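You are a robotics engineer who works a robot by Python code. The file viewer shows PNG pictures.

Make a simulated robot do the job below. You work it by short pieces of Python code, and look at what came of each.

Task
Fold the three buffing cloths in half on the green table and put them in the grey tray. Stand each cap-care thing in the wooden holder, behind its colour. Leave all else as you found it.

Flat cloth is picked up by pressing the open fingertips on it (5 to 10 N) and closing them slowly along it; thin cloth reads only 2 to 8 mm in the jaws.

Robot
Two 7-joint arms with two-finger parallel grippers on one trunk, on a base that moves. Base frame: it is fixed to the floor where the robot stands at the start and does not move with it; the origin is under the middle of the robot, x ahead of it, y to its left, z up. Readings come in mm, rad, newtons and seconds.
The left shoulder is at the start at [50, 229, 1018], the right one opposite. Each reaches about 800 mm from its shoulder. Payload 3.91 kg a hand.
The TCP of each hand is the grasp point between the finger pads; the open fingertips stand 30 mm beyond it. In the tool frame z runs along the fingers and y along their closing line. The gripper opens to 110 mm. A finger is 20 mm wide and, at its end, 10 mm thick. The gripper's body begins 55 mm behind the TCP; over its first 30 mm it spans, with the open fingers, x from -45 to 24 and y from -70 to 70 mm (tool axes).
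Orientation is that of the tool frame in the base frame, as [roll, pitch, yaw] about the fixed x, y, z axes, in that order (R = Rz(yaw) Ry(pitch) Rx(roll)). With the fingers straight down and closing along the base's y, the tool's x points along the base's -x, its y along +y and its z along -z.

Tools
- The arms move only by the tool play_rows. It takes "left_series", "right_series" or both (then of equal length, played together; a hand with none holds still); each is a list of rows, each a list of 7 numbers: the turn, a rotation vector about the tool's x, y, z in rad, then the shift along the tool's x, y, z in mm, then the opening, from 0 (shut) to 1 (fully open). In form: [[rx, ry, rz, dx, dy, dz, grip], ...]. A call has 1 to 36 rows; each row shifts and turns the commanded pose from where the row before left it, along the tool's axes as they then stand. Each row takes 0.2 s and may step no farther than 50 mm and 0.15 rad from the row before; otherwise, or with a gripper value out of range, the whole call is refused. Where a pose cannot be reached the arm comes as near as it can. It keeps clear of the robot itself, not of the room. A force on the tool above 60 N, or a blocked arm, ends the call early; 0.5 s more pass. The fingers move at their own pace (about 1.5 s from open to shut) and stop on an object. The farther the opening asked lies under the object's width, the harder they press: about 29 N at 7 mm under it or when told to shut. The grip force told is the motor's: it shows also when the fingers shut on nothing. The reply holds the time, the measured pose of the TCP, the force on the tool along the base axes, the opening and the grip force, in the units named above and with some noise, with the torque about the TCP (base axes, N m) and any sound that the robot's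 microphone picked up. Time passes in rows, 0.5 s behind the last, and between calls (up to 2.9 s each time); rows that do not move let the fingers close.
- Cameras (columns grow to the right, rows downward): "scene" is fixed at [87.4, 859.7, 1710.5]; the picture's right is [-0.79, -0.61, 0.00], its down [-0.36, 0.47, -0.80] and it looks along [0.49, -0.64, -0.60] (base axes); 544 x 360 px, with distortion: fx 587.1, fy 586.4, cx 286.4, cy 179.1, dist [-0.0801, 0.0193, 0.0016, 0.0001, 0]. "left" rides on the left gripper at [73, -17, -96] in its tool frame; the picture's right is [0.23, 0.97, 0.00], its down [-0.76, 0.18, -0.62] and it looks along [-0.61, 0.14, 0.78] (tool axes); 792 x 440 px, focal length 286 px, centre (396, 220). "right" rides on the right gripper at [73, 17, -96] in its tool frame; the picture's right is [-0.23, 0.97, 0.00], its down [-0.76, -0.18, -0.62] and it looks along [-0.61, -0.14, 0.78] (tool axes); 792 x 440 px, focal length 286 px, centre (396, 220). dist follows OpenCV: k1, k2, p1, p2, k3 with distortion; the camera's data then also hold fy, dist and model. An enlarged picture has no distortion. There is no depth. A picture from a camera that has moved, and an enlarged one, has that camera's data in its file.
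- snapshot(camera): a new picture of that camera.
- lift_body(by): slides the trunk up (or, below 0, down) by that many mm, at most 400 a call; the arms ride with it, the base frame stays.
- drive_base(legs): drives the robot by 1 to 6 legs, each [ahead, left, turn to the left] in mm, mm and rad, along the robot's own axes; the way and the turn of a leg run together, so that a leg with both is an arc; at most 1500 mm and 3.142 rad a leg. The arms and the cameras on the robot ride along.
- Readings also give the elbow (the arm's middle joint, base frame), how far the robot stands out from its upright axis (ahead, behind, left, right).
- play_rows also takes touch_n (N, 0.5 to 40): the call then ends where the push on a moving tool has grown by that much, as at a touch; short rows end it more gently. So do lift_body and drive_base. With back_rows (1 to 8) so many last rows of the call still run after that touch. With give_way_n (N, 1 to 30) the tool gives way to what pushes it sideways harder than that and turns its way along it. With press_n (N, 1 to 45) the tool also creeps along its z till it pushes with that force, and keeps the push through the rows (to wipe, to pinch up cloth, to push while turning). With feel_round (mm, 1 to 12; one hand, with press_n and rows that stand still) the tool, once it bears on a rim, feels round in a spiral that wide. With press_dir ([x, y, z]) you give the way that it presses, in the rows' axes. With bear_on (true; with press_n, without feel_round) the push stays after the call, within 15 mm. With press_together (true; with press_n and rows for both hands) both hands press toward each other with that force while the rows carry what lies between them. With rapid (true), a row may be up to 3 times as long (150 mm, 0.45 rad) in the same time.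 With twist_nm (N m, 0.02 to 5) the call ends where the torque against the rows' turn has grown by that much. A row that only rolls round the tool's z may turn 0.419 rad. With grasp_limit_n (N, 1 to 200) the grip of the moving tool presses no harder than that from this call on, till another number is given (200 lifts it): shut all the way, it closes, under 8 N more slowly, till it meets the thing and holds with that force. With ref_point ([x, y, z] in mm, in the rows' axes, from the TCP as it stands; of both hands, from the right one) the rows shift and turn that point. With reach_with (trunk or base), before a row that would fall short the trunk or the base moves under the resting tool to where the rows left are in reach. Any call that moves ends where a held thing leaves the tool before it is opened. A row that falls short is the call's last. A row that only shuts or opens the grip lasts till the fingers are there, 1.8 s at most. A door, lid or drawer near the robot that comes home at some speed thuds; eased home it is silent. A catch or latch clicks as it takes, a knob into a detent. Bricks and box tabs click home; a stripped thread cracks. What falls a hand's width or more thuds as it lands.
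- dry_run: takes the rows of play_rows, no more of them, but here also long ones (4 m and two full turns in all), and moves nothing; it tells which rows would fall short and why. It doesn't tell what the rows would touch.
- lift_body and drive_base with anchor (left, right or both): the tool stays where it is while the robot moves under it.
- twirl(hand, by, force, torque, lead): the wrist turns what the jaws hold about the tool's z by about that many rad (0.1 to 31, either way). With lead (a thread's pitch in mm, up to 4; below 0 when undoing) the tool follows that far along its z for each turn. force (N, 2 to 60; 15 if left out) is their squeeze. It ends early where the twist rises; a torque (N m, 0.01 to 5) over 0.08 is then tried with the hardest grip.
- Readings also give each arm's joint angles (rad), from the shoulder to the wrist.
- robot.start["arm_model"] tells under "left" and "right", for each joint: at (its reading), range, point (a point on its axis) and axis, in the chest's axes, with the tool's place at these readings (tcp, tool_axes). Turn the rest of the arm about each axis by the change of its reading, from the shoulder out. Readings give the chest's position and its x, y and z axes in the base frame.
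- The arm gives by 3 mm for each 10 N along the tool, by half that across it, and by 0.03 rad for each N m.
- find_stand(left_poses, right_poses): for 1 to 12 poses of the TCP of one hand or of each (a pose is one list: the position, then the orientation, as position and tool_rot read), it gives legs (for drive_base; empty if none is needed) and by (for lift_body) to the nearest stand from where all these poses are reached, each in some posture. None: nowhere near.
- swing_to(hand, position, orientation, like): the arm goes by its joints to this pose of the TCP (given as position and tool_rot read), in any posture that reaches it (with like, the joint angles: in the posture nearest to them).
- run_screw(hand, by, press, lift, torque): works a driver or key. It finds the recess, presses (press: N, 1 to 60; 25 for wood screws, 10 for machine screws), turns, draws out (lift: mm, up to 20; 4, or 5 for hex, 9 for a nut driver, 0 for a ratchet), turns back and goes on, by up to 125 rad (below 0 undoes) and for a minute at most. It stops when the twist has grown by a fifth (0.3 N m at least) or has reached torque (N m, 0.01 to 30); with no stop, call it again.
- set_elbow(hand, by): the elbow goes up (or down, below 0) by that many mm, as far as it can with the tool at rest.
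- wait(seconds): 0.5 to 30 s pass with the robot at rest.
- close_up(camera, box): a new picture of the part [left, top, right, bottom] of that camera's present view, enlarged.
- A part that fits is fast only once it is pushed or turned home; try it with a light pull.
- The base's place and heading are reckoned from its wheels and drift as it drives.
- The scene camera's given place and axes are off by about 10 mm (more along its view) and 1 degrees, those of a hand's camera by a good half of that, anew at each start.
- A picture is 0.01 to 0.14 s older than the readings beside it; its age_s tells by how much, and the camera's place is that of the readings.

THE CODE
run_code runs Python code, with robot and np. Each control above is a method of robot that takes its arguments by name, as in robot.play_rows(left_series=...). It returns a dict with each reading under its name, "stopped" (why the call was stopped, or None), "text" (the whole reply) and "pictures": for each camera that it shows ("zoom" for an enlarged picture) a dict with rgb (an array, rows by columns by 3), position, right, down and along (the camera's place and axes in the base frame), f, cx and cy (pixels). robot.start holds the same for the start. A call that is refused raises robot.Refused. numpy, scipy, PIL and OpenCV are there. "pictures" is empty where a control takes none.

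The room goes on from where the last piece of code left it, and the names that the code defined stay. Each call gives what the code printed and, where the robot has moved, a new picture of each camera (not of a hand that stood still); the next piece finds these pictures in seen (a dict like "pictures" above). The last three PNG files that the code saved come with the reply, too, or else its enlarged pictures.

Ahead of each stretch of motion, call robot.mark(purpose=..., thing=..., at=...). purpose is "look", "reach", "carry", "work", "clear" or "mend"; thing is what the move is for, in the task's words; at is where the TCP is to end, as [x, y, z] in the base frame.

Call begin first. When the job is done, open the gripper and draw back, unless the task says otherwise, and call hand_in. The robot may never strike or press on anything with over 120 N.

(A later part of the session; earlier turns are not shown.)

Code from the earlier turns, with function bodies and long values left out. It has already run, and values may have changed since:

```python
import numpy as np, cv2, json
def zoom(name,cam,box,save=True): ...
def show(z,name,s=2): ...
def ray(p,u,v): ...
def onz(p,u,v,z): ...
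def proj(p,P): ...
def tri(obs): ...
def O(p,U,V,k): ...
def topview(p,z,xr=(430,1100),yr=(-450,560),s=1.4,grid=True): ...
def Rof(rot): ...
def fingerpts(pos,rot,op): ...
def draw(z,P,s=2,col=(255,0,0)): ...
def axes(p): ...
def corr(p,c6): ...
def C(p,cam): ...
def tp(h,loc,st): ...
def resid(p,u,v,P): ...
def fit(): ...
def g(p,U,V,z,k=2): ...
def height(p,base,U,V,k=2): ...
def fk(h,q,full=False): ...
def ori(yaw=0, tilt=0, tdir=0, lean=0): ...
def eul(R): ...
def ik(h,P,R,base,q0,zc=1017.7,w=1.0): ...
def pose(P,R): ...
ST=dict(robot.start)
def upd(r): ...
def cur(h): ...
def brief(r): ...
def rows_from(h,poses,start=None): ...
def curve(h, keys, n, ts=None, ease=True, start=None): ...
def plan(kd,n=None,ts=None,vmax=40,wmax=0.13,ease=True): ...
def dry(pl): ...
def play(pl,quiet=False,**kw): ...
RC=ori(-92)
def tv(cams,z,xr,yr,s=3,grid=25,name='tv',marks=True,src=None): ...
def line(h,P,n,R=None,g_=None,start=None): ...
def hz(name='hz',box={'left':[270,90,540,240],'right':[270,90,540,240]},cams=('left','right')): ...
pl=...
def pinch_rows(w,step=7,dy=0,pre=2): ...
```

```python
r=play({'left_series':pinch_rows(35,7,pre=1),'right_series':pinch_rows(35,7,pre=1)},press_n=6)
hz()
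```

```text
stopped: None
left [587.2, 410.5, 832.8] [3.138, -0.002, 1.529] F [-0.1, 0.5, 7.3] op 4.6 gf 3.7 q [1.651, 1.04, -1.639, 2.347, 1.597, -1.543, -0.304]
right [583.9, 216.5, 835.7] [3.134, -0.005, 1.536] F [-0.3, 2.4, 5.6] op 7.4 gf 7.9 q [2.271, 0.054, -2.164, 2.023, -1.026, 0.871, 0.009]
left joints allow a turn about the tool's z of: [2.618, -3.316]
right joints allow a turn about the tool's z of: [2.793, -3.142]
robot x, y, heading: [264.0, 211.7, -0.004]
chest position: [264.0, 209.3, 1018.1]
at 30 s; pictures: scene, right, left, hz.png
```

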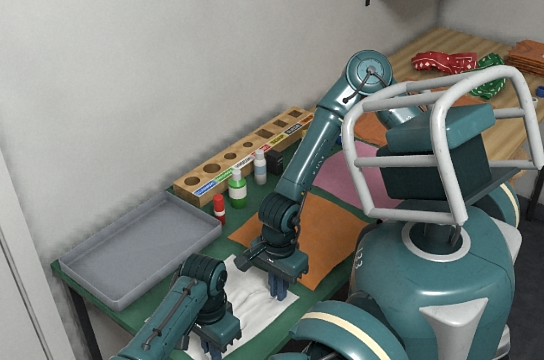

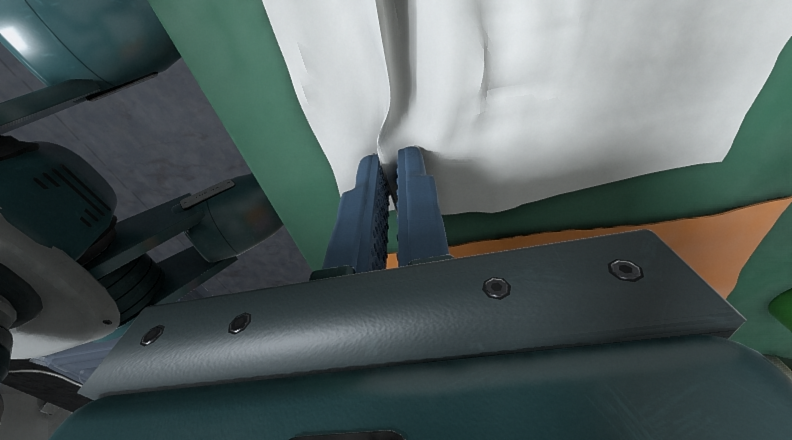

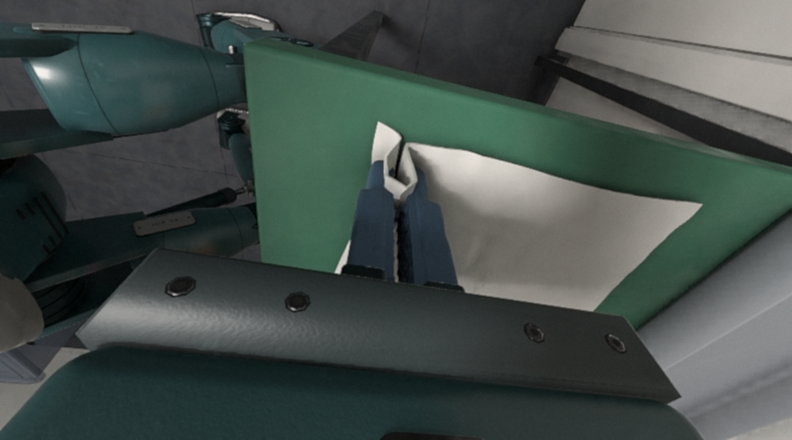

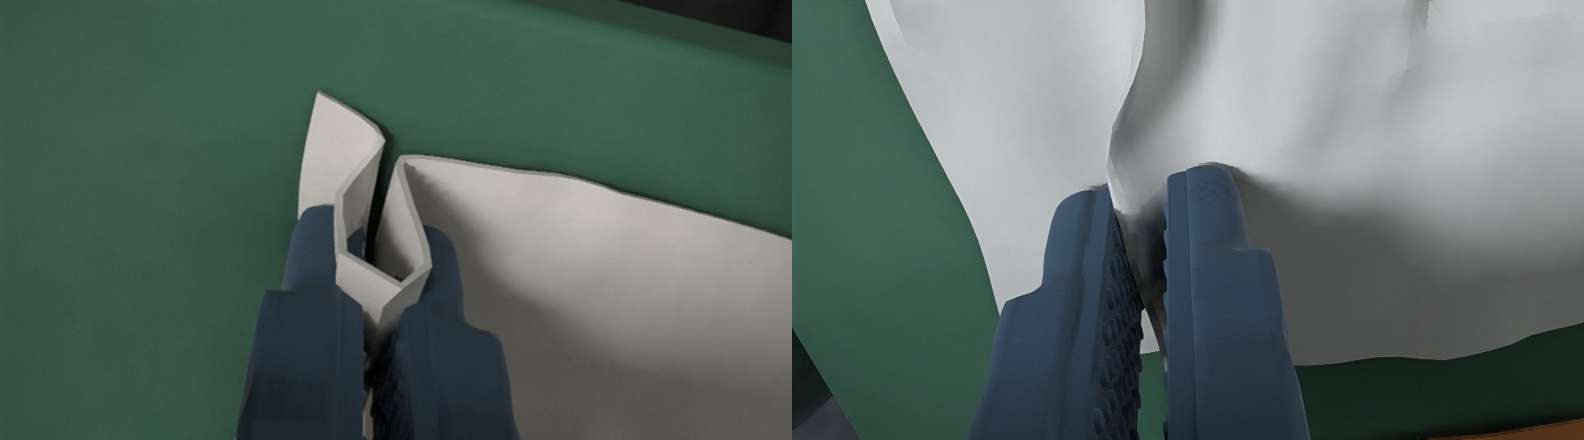

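```python
tv(['left','right'],803,(490,810),(130,460),s=2.4,name='tv0')
pl={}
for h in('left','right'):
    P=cur(h)[0]; pl[h+'_series']=[[0,0,0,0,0,0,0]]+rows_from(h,curve(h,[(P+[6,0,22],RC,0),([P[0]+24,P[1],880],RC,0)],6))
r=play(pl); hz()
```

```text
stopped: None
left [611.3, 410.5, 877.6] [-3.138, 0.004, 1.538] F [-0.1, -0.5, -0.5] op 2.8 gf 29.0 q [1.726, 1.004, -1.559, 2.239, 1.73, -1.63, -0.36]
right [608.6, 215.1, 877.8] [-3.137, 0.002, 1.538] F [-0.1, 0.5, 0.0] op 2.3 gf 29.0 q [2.285, 0.124, -2.1, 1.927, -0.941, 1.03, -0.119]
left joints allow a turn about the tool's z of: [2.618, -3.316]
right joints allow a turn about the tool's z of: [2.793, -3.142]
robot x, y, heading: [264.0, 211.7, -0.004]
chest position: [264.7, 209.3, 1017.8]
at 32 s; pictures: scene, right, left, tv0.png, hz.png
```

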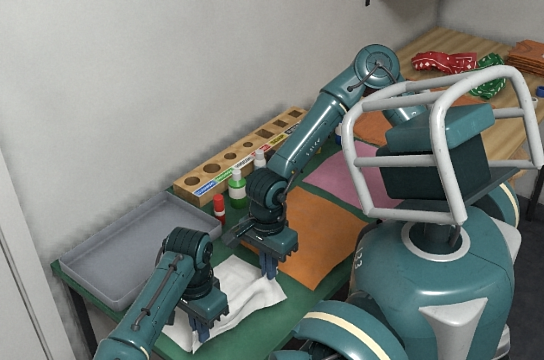

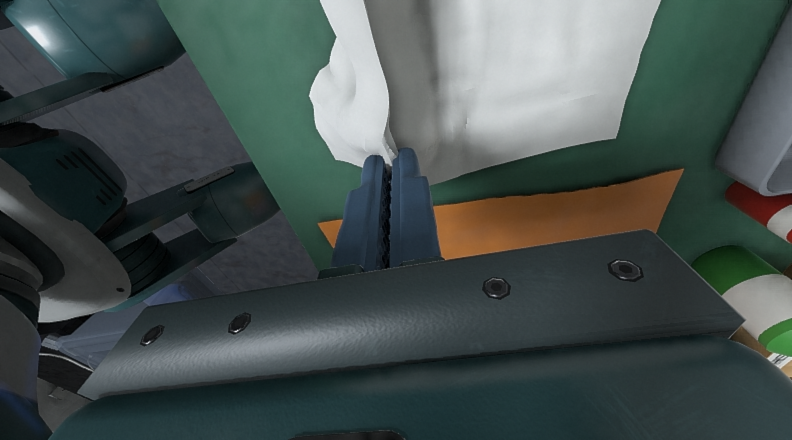

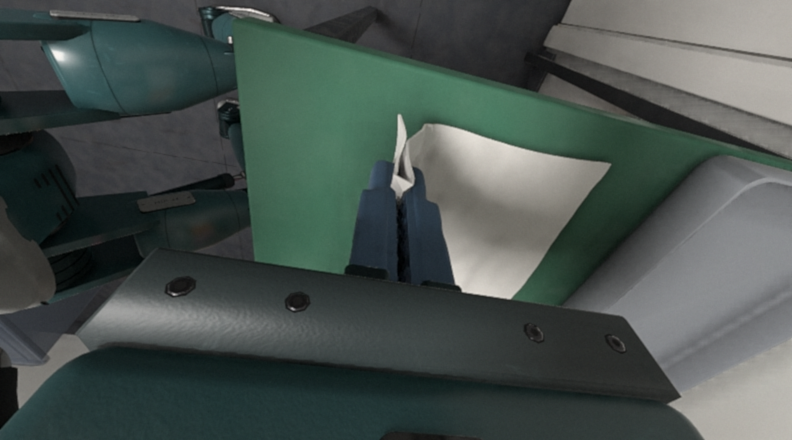

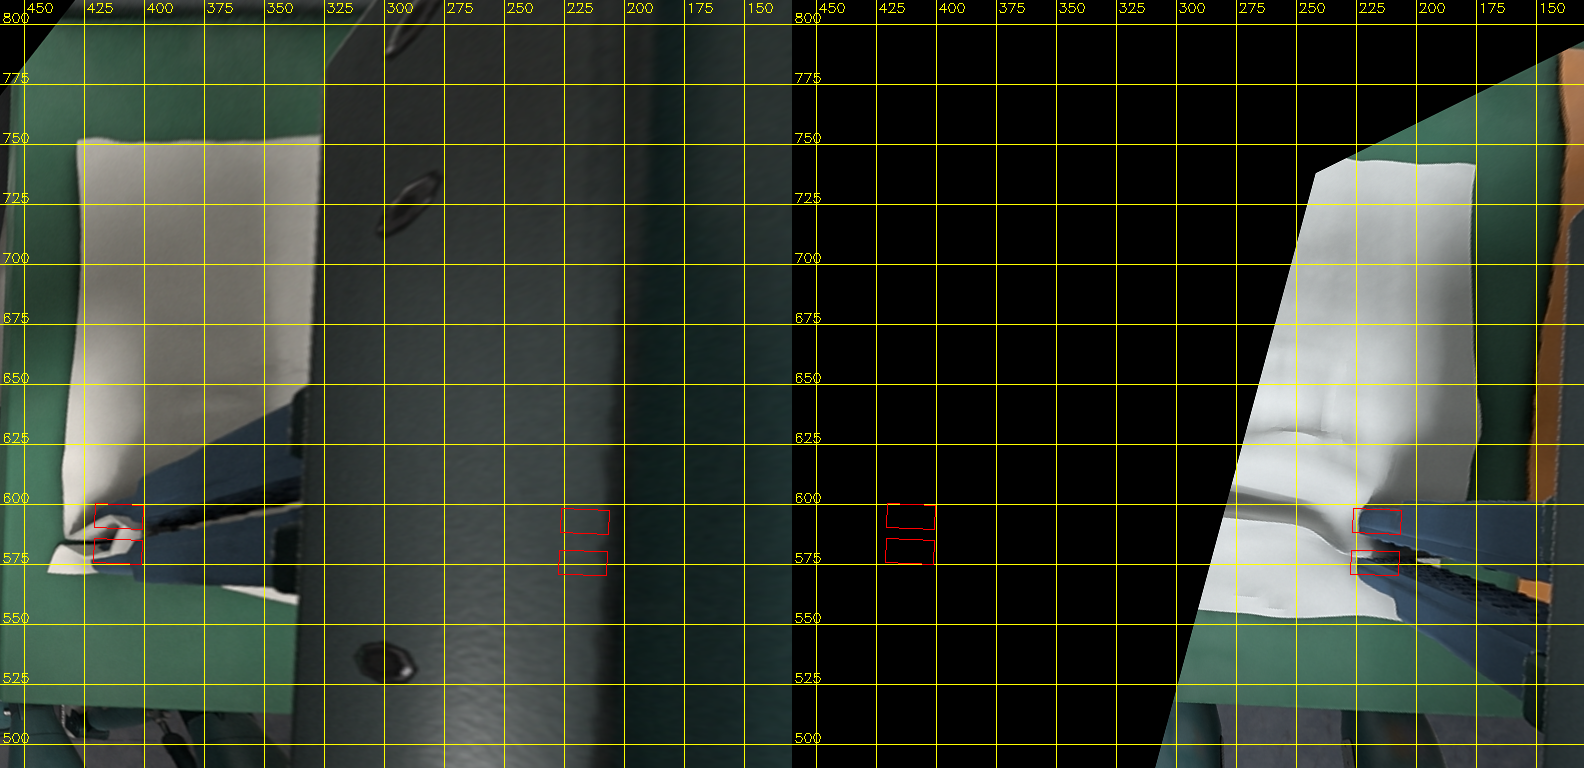

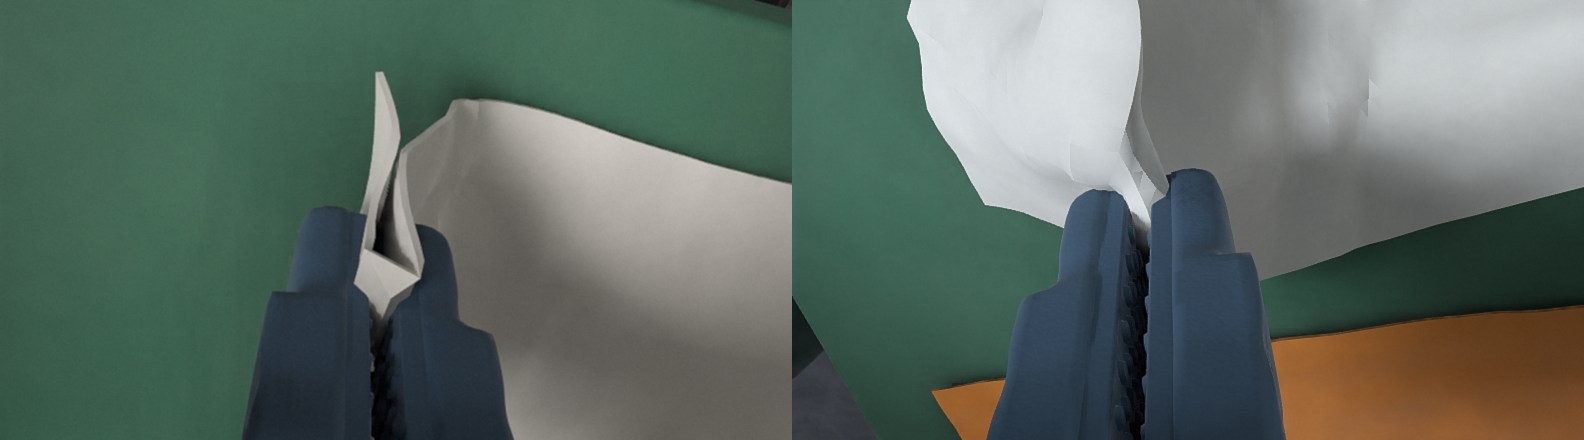

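```python
z=zoom('t','scene',[170,240,320,360]); show(z,'t')
tv(['left','right'],803,(490,810),(130,460),s=2.4)
```

```text
at 32 s; pictures: t.png, tv.png
```

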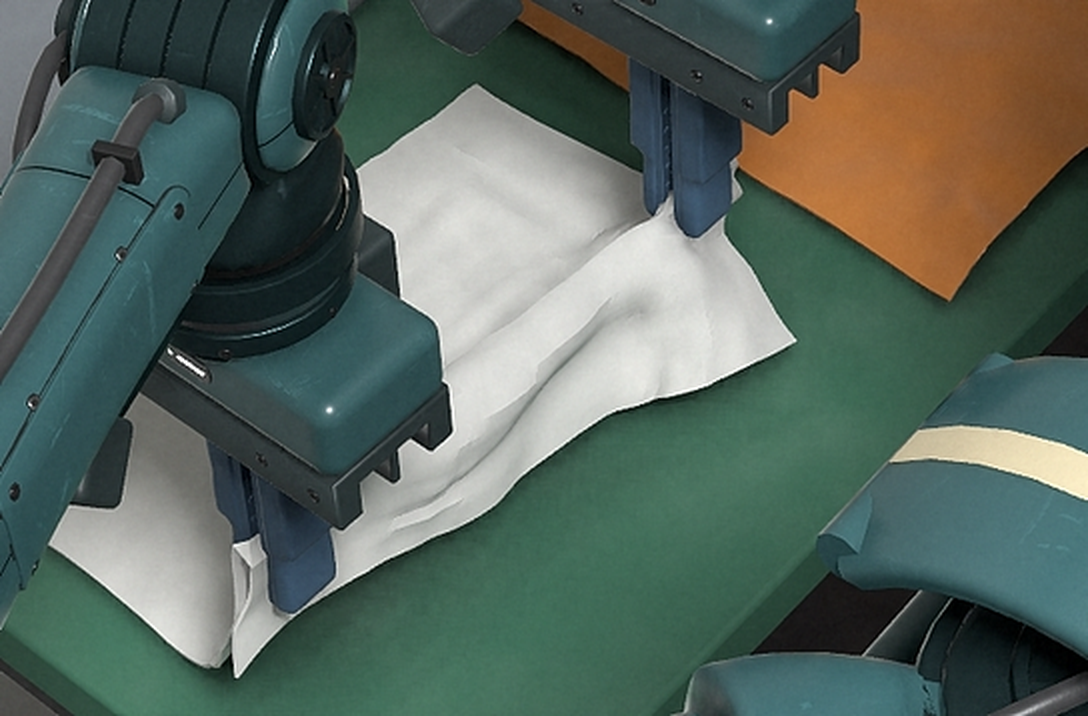

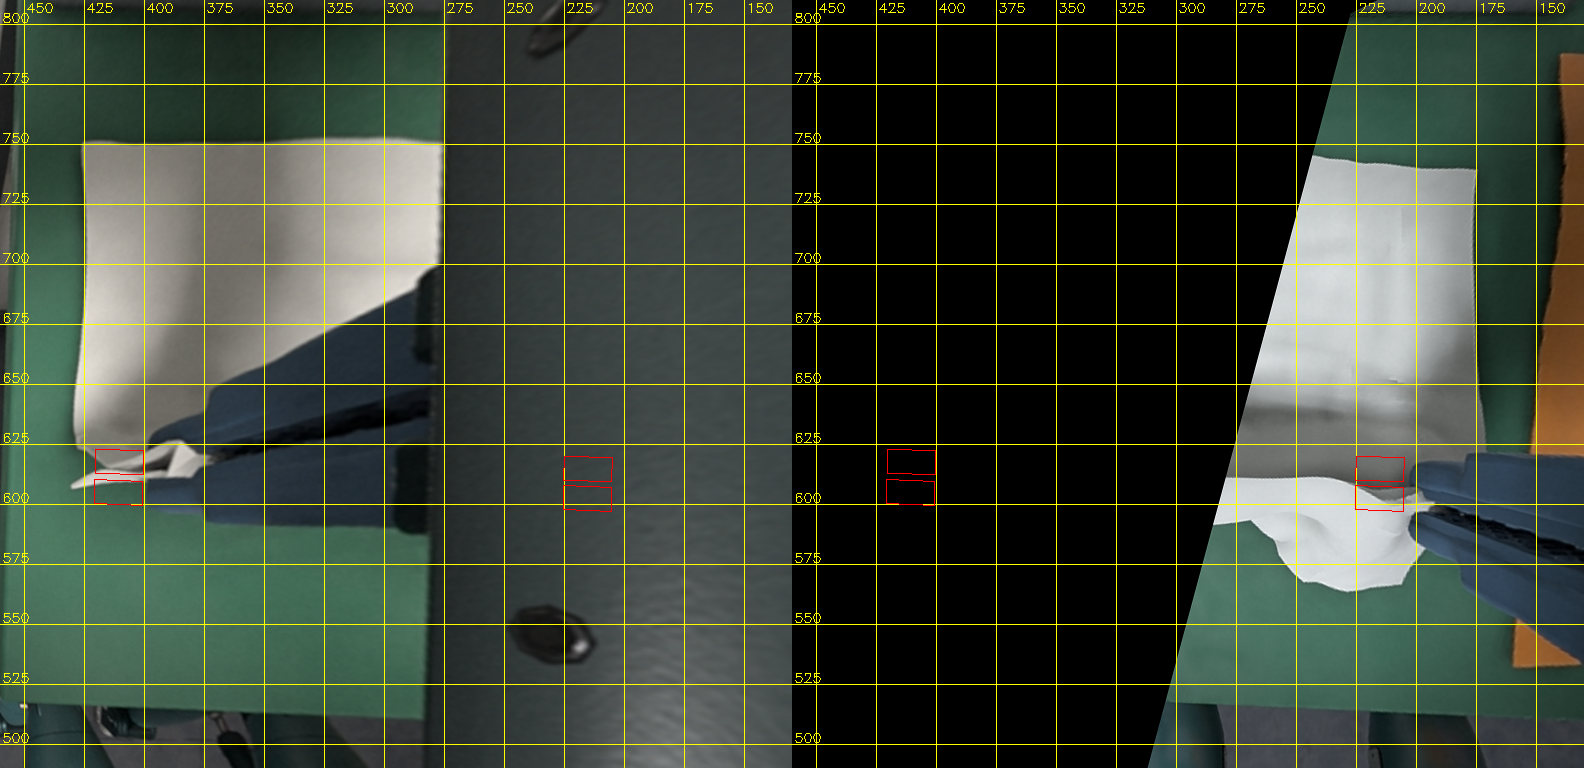

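```python
robot.mark(purpose='mend',thing='white buffing cloth',at=[583,411,838])
pl={}
for h,x in(('left',583),('right',562)):
    y=cur(h)[0][1]
    a=curve(h,[([x+3,y,858],RC,0),([x,y,838],RC,0)],7)
    a+=[(np.array([x,y,838.]),RC,22)]
    a+=[(np.array([x-6,y,839.]),RC,24),(np.array([x-14,y,843.]),RC,24),(np.array([x-20,y,852.]),RC,24),(np.array([x-20,y,866.]),RC,30),(np.array([x-10,y,878.]),RC,40)]
    pl[h+'_series']=rows_from(h,a)
dry(pl); r=play(pl); hz()
tv(['left','right'],803,(490,810),(130,460),s=2.4)
```

```text
13 rows; every row is in reach
stopped: None
left [572.5, 410.5, 878.2] [-3.139, -0.007, 1.536] F [0.1, 0.0, 0.0] op 39.8 gf 0.2 q [1.749, 1.049, -1.557, 2.381, 1.754, -1.628, -0.265]
right [552.3, 215.8, 878.3] [-3.138, 0.002, 1.538] F [0.1, 0.2, -0.1] op 39.8 gf 0.0 q [2.368, 0.099, -2.058, 2.094, -0.927, 0.949, 0.033]
left joints allow a turn about the tool's z of: [2.618, -3.316]
right joints allow a turn about the tool's z of: [2.269, -3.316]
robot x, y, heading: [264.0, 211.7, -0.004]
chest position: [264.7, 209.3, 1018.5]
at 35 s; pictures: scene, right, left, hz.png, tv.png
```

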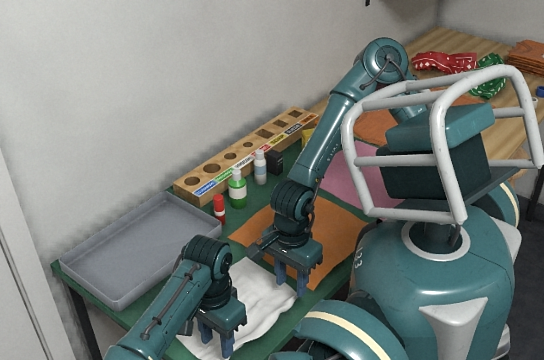

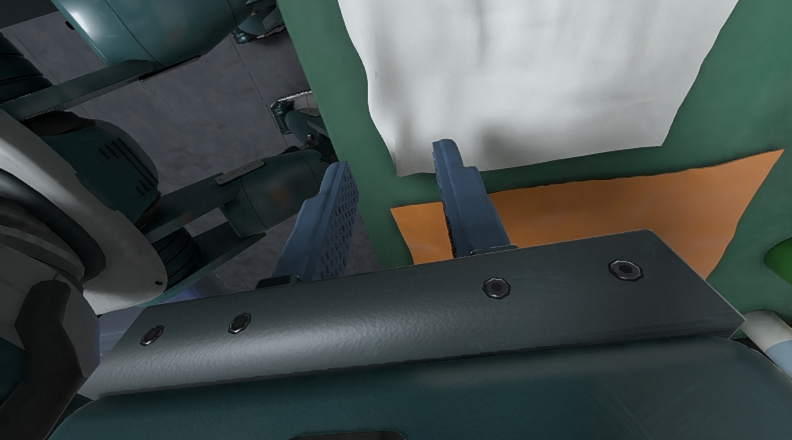

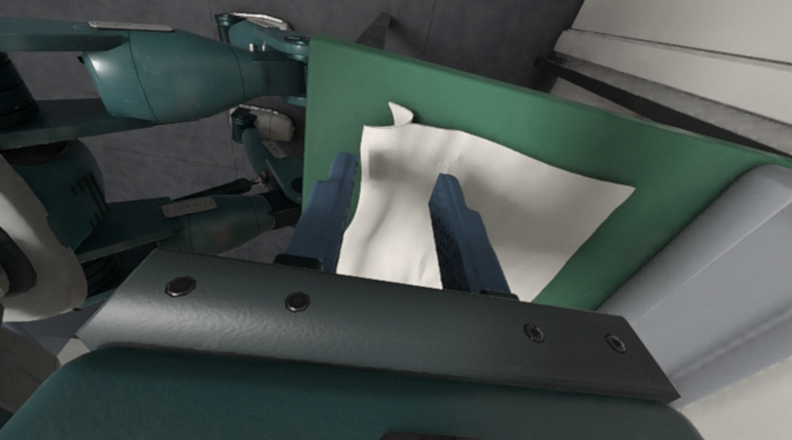

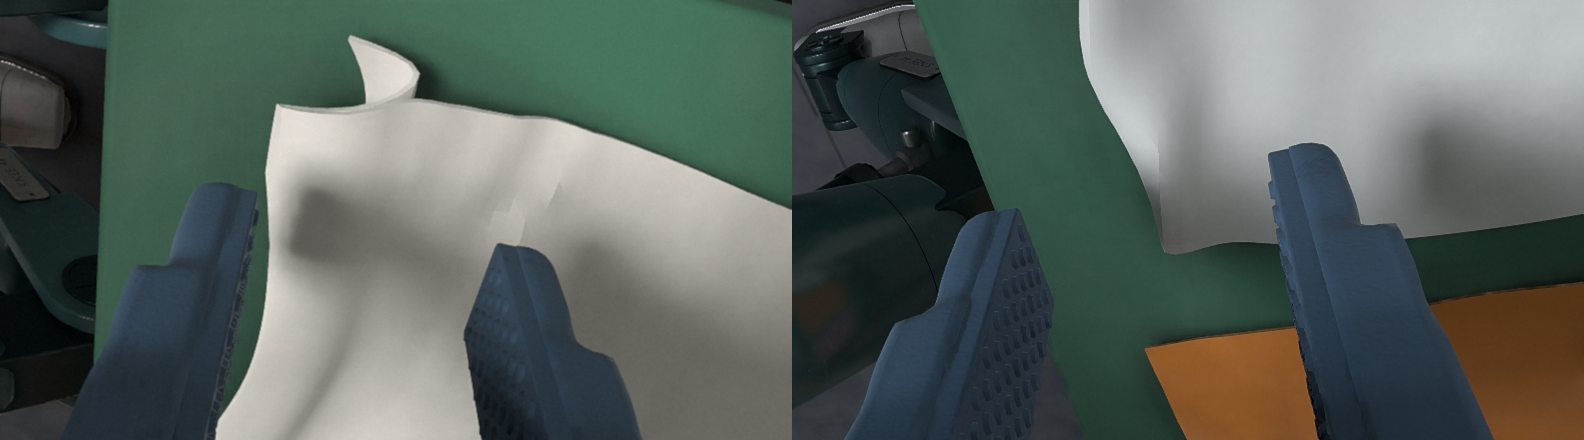

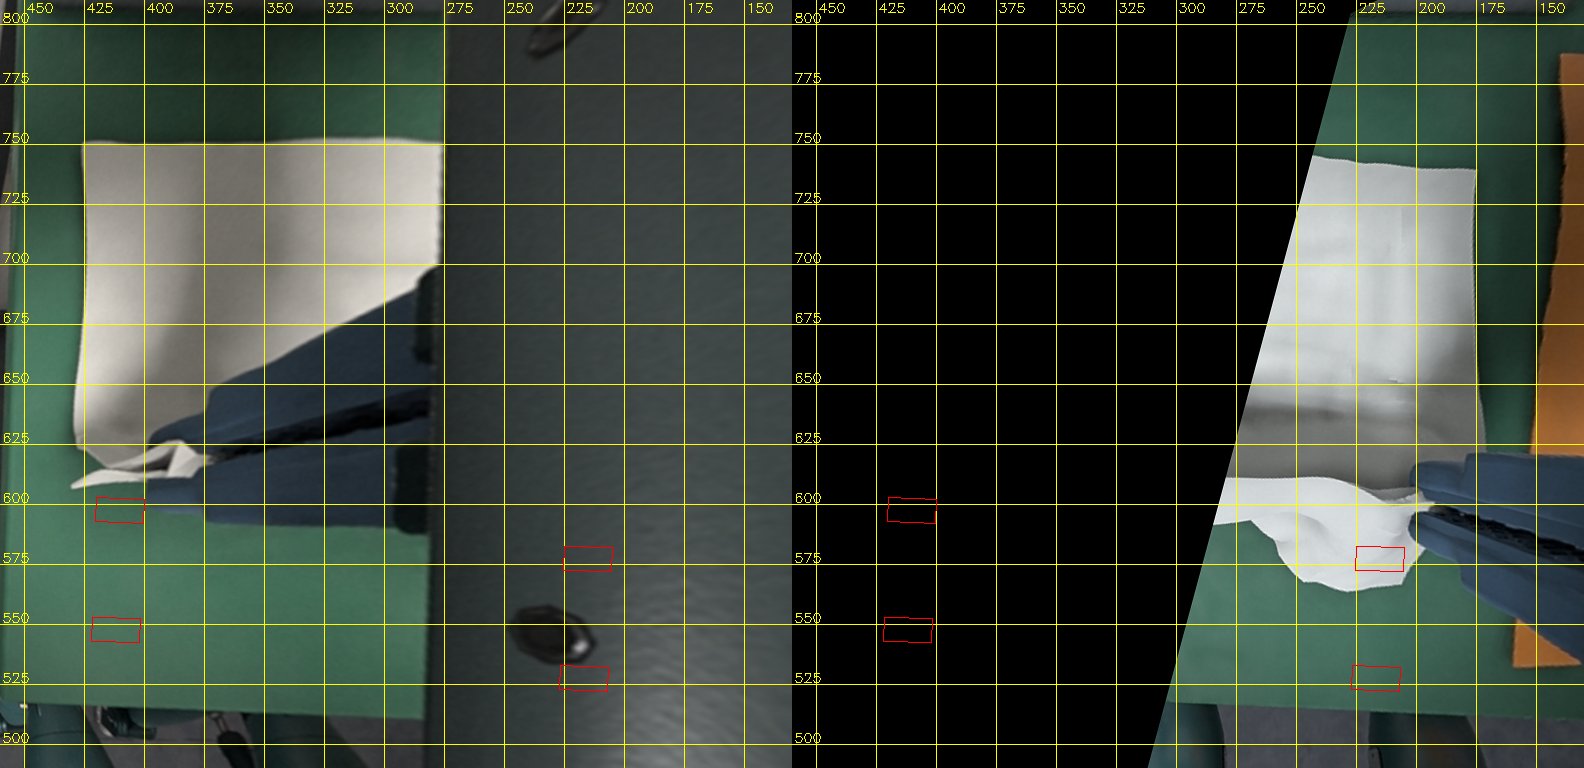

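```python
def snap(c): return robot.snapshot(camera=c)['pictures'][c]
_tv=tv
def tv(cams,z,xr,yr,s=3,grid=25,name='tv',marks=True): _tv(cams,z,xr,yr,s,grid,name,marks,src={c:snap(c) for c in cams})
tv(['left','right'],803,(490,810),(130,460),s=2.4)
z=zoom('t','scene',[170,240,320,360]); show(z,'t')
```

```text
at 35 s; pictures: tv.png, t.png
```

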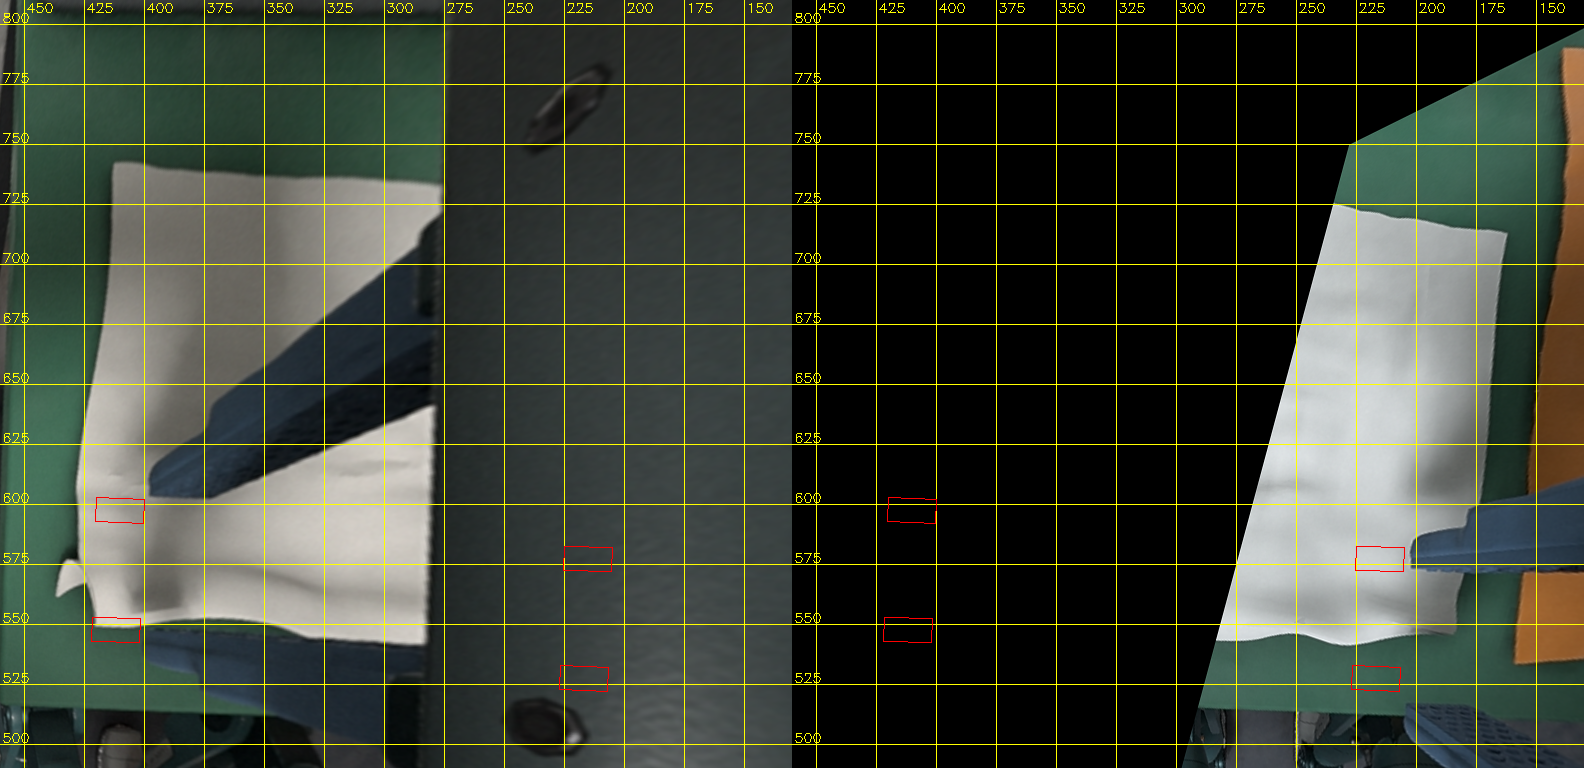

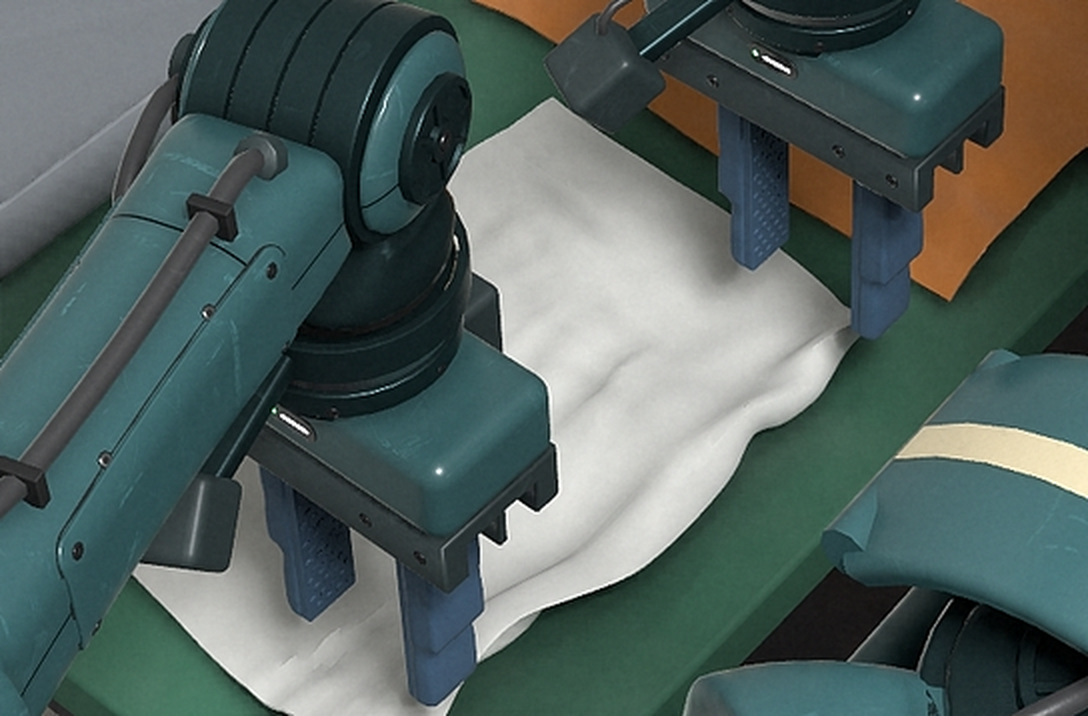

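```python
RA=ori(-97); RB=ori(-91)
pl=plan({'left':[([650,396,866],RA,64),([672,392,836],RA,64)],'right':[([628,202,866],RA,64),([649,198,836],RA,64)]},n=8)
r=play(pl,quiet=True)
pl={}
for h,d in(('left',[50,4,0]),('right',[73,4,0])):
    P=cur(h)[0]; pl[h+'_series']=[[0,0,0,0,0,0,64/110]]*3+rows_from(h,curve(h,[(P+d,RB,64)],10))
r=play(pl,press_n=4)
tv(['left','right'],803,(490,810),(130,460),s=2.4)
z=zoom('t','scene',[150,230,320,360]); show(z,'t')
```

```text
stopped: None
left [721.5, 395.3, 833.3] [3.141, -0.002, 1.55] F [-3.9, 0.4, 4.1] op 62.6 gf 0.1 q [1.618, 0.782, -1.618, 1.808, 1.599, -1.55, -0.564]
right [721.0, 201.6, 833.3] [-3.135, 0.004, 1.552] F [-2.1, -0.6, 2.7] op 62.8 gf 0.1 q [2.046, 0.108, -2.182, 1.541, -1.011, 1.105, -0.412]
left joints allow a turn about the tool's z of: [2.443, -3.491]
right joints allow a turn about the tool's z of: [3.665, -2.618]
robot x, y, heading: [264.1, 211.7, -0.004]
chest position: [264.0, 209.0, 1019.0]
at 40 s; pictures: scene, right, left, tv.png, t.png
```

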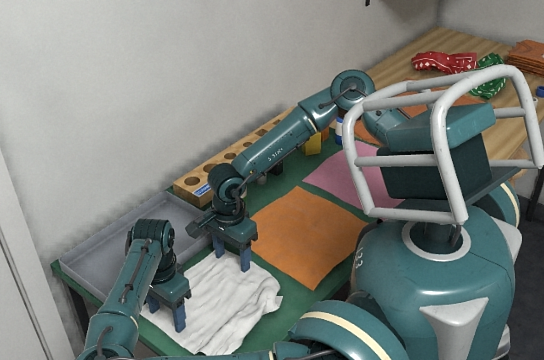

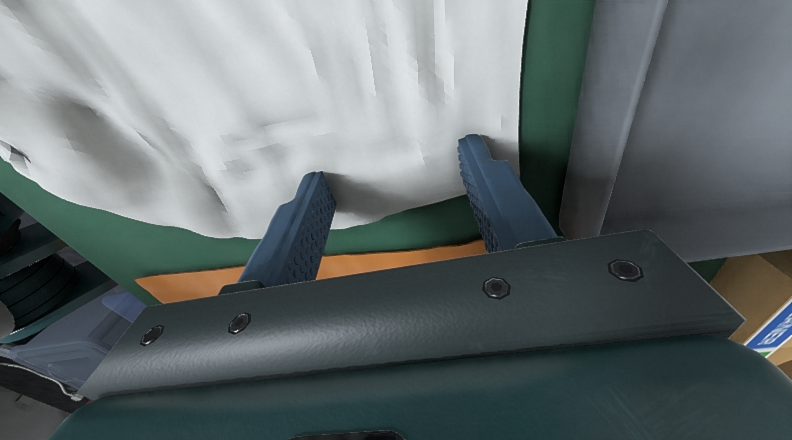

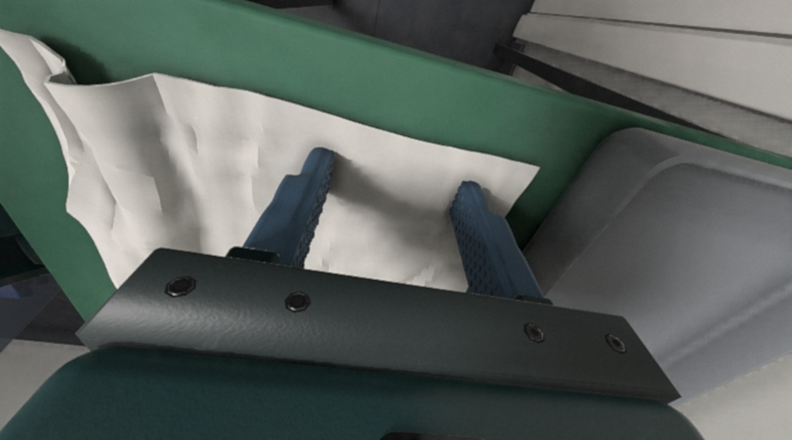

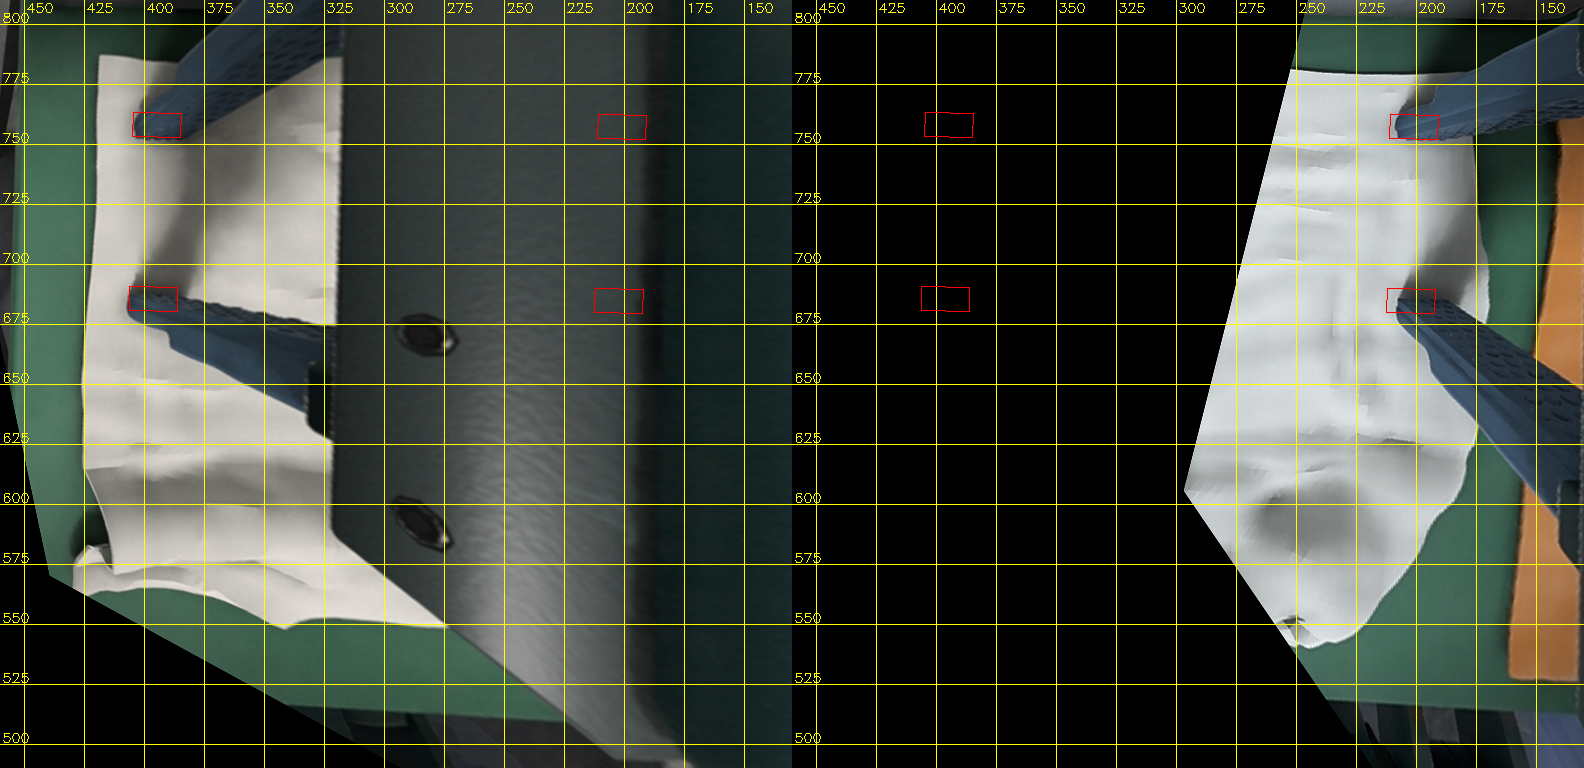

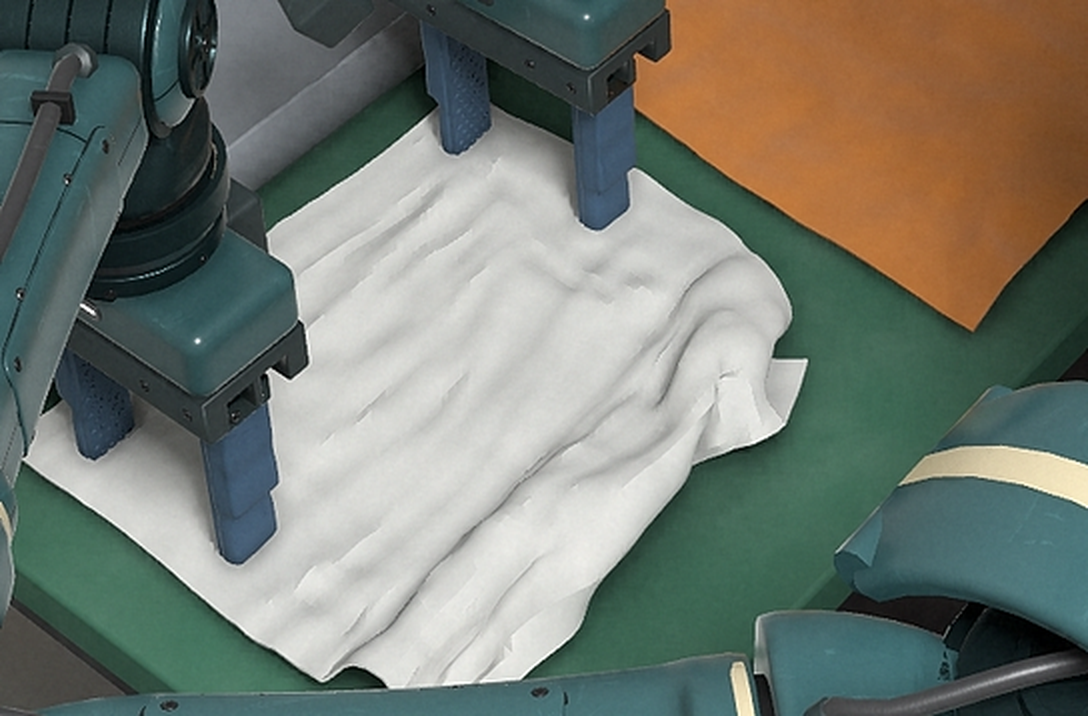

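```python
robot.mark(purpose='reach',thing='white buffing cloth',at=[663,398,834])
pl={}
for h,(x,y) in(('left',(663,399)),('right',(656,200))):
    P=cur(h)[0]; pl[h+'_series']=rows_from(h,curve(h,[([P[0]-3,P[1],848],RC,70),([x+8,y,852],RC,70),([x,y,835],RC,70)],8))
r=play(pl); hz('h0')
def pinch(w,f=9,step=6,dy=0):
    r=play({h+'_series':pinch_rows(w,step,dy) for h in('left','right')},press_n=f)
    for i in range(3):
        if not r['stopped'] or 'left the tool' not in r['stopped']: break
        w2=min(ST['left_opening'],ST['right_opening'])
        r=play({h+'_series':pinch_rows(w2,step,dy*w2/w,pre=1) for h in('left','right')},press_n=f)
    return r
```

```text
stopped: None
left [664.2, 399.1, 833.4] [3.138, 0.004, 1.543] F [0.6, -0.1, 1.6] op 69.7 gf 0.0 q [1.606, 0.895, -1.597, 2.053, 1.588, -1.557, -0.438]
right [656.4, 199.6, 833.8] [3.136, 0.0, 1.538] F [0.2, 0.1, 0.6] op 69.7 gf 0.1 q [2.142, 0.141, -2.176, 1.819, -1.063, 1.004, -0.192]
left joints allow a turn about the tool's z of: [2.443, -3.316]
right joints allow a turn about the tool's z of: [3.665, -2.967]
robot x, y, heading: [264.0, 211.7, -0.004]
chest position: [264.5, 209.1, 1019.0]
at 43 s; pictures: scene, right, left, h0.png
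```

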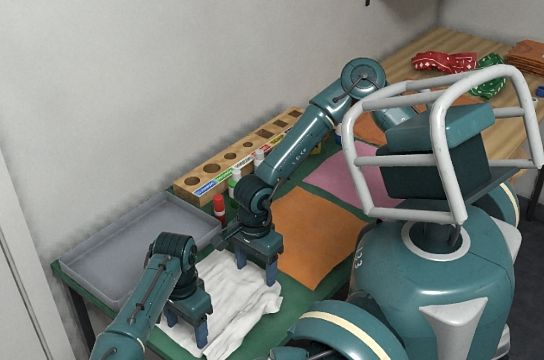

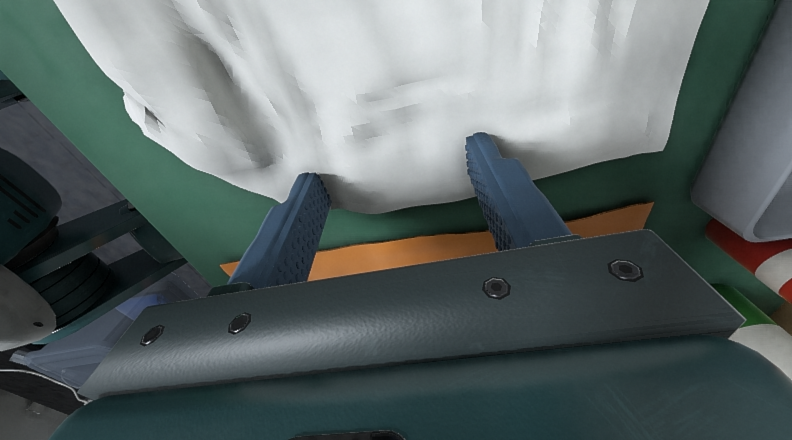

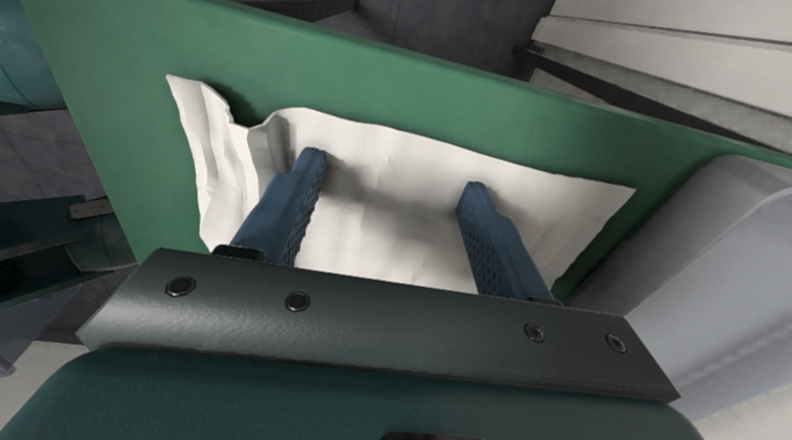

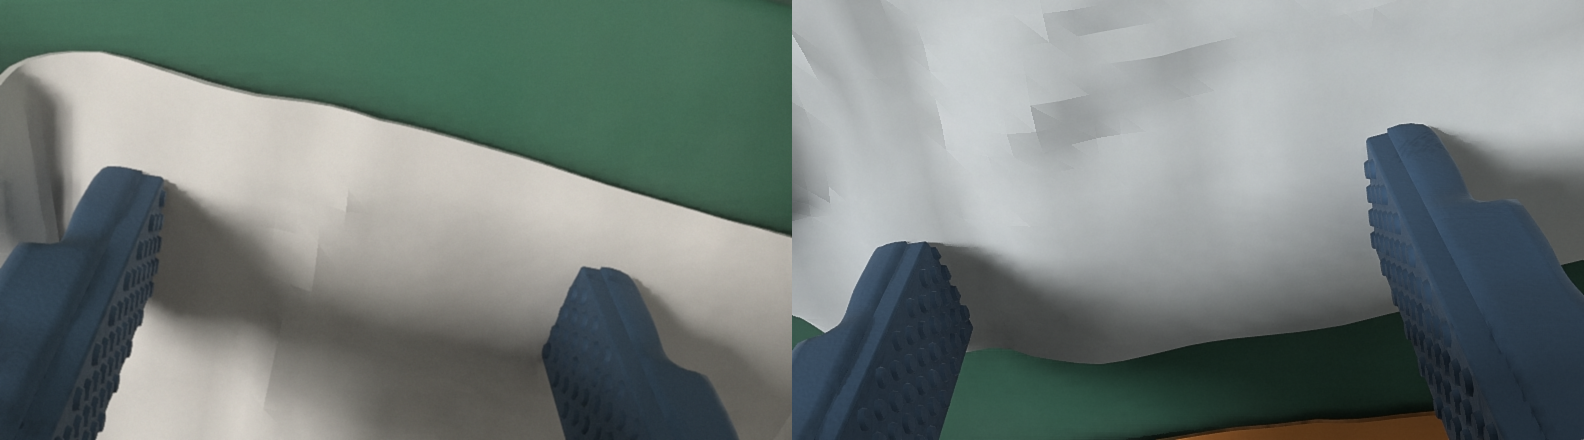

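```python
print(onz(C(seen['left'],'left'),636,189,803),onz(C(seen['right'],'right'),664,150,803))
robot.mark(purpose='work',thing='white buffing cloth',at=[663,399,833])
r=pinch(70); hz()
tv(['left','right'],803,(490,810),(130,460),s=2.4)
```

```text
[786.1 419.8 803. ] [782.6 174.3 803. ]
stopped: stopped in row 7 (left hand): the held thing left the tool; the commanded pose is now the measured one
left [663.7, 398.9, 833.2] [3.141, 0.0, 1.539] F [-0.4, -0.6, 2.9] op 37.7 gf 0.8 q [1.604, 0.894, -1.595, 2.051, 1.59, -1.562, -0.442]
right [655.0, 200.5, 833.5] [-3.138, 0.0, 1.536] F [-1.0, -0.9, 3.3] op 38.9 gf 0.3 q [2.136, 0.141, -2.173, 1.817, -1.058, 1.009, -0.192]
left joints allow a turn about the tool's z of: [2.443, -3.316]
right joints allow a turn about the tool's z of: [3.665, -2.967]
robot x, y, heading: [264.1, 211.6, -0.004]
chest position: [264.3, 209.0, 1018.7]
stopped in row 7 (left hand): the held thing left the tool; the commanded pose is now the measured one
stopped: None
left [665.2, 398.3, 833.1] [3.131, 0.004, 1.543] F [3.0, 0.0, 8.4] op 3.5 gf 29.2 q [1.599, 0.892, -1.59, 2.051, 1.581, -1.557, -0.436]
right [655.2, 201.1, 833.2] [3.14, -0.005, 1.536] F [-0.3, 2.0, 8.5] op 4.1 gf 5.2 q [2.135, 0.143, -2.173, 1.82, -1.065, 1.002, -0.187]
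left joints allow a turn about the tool's z of: [2.443, -3.316]
right joints allow a turn about the tool's z of: [3.665, -2.967]
robot x, y, heading: [264.0, 211.7, -0.004]
chest position: [264.0, 209.1, 1019.0]
at 53 s; pictures: scene, right, left, hz.png, tv.png
```

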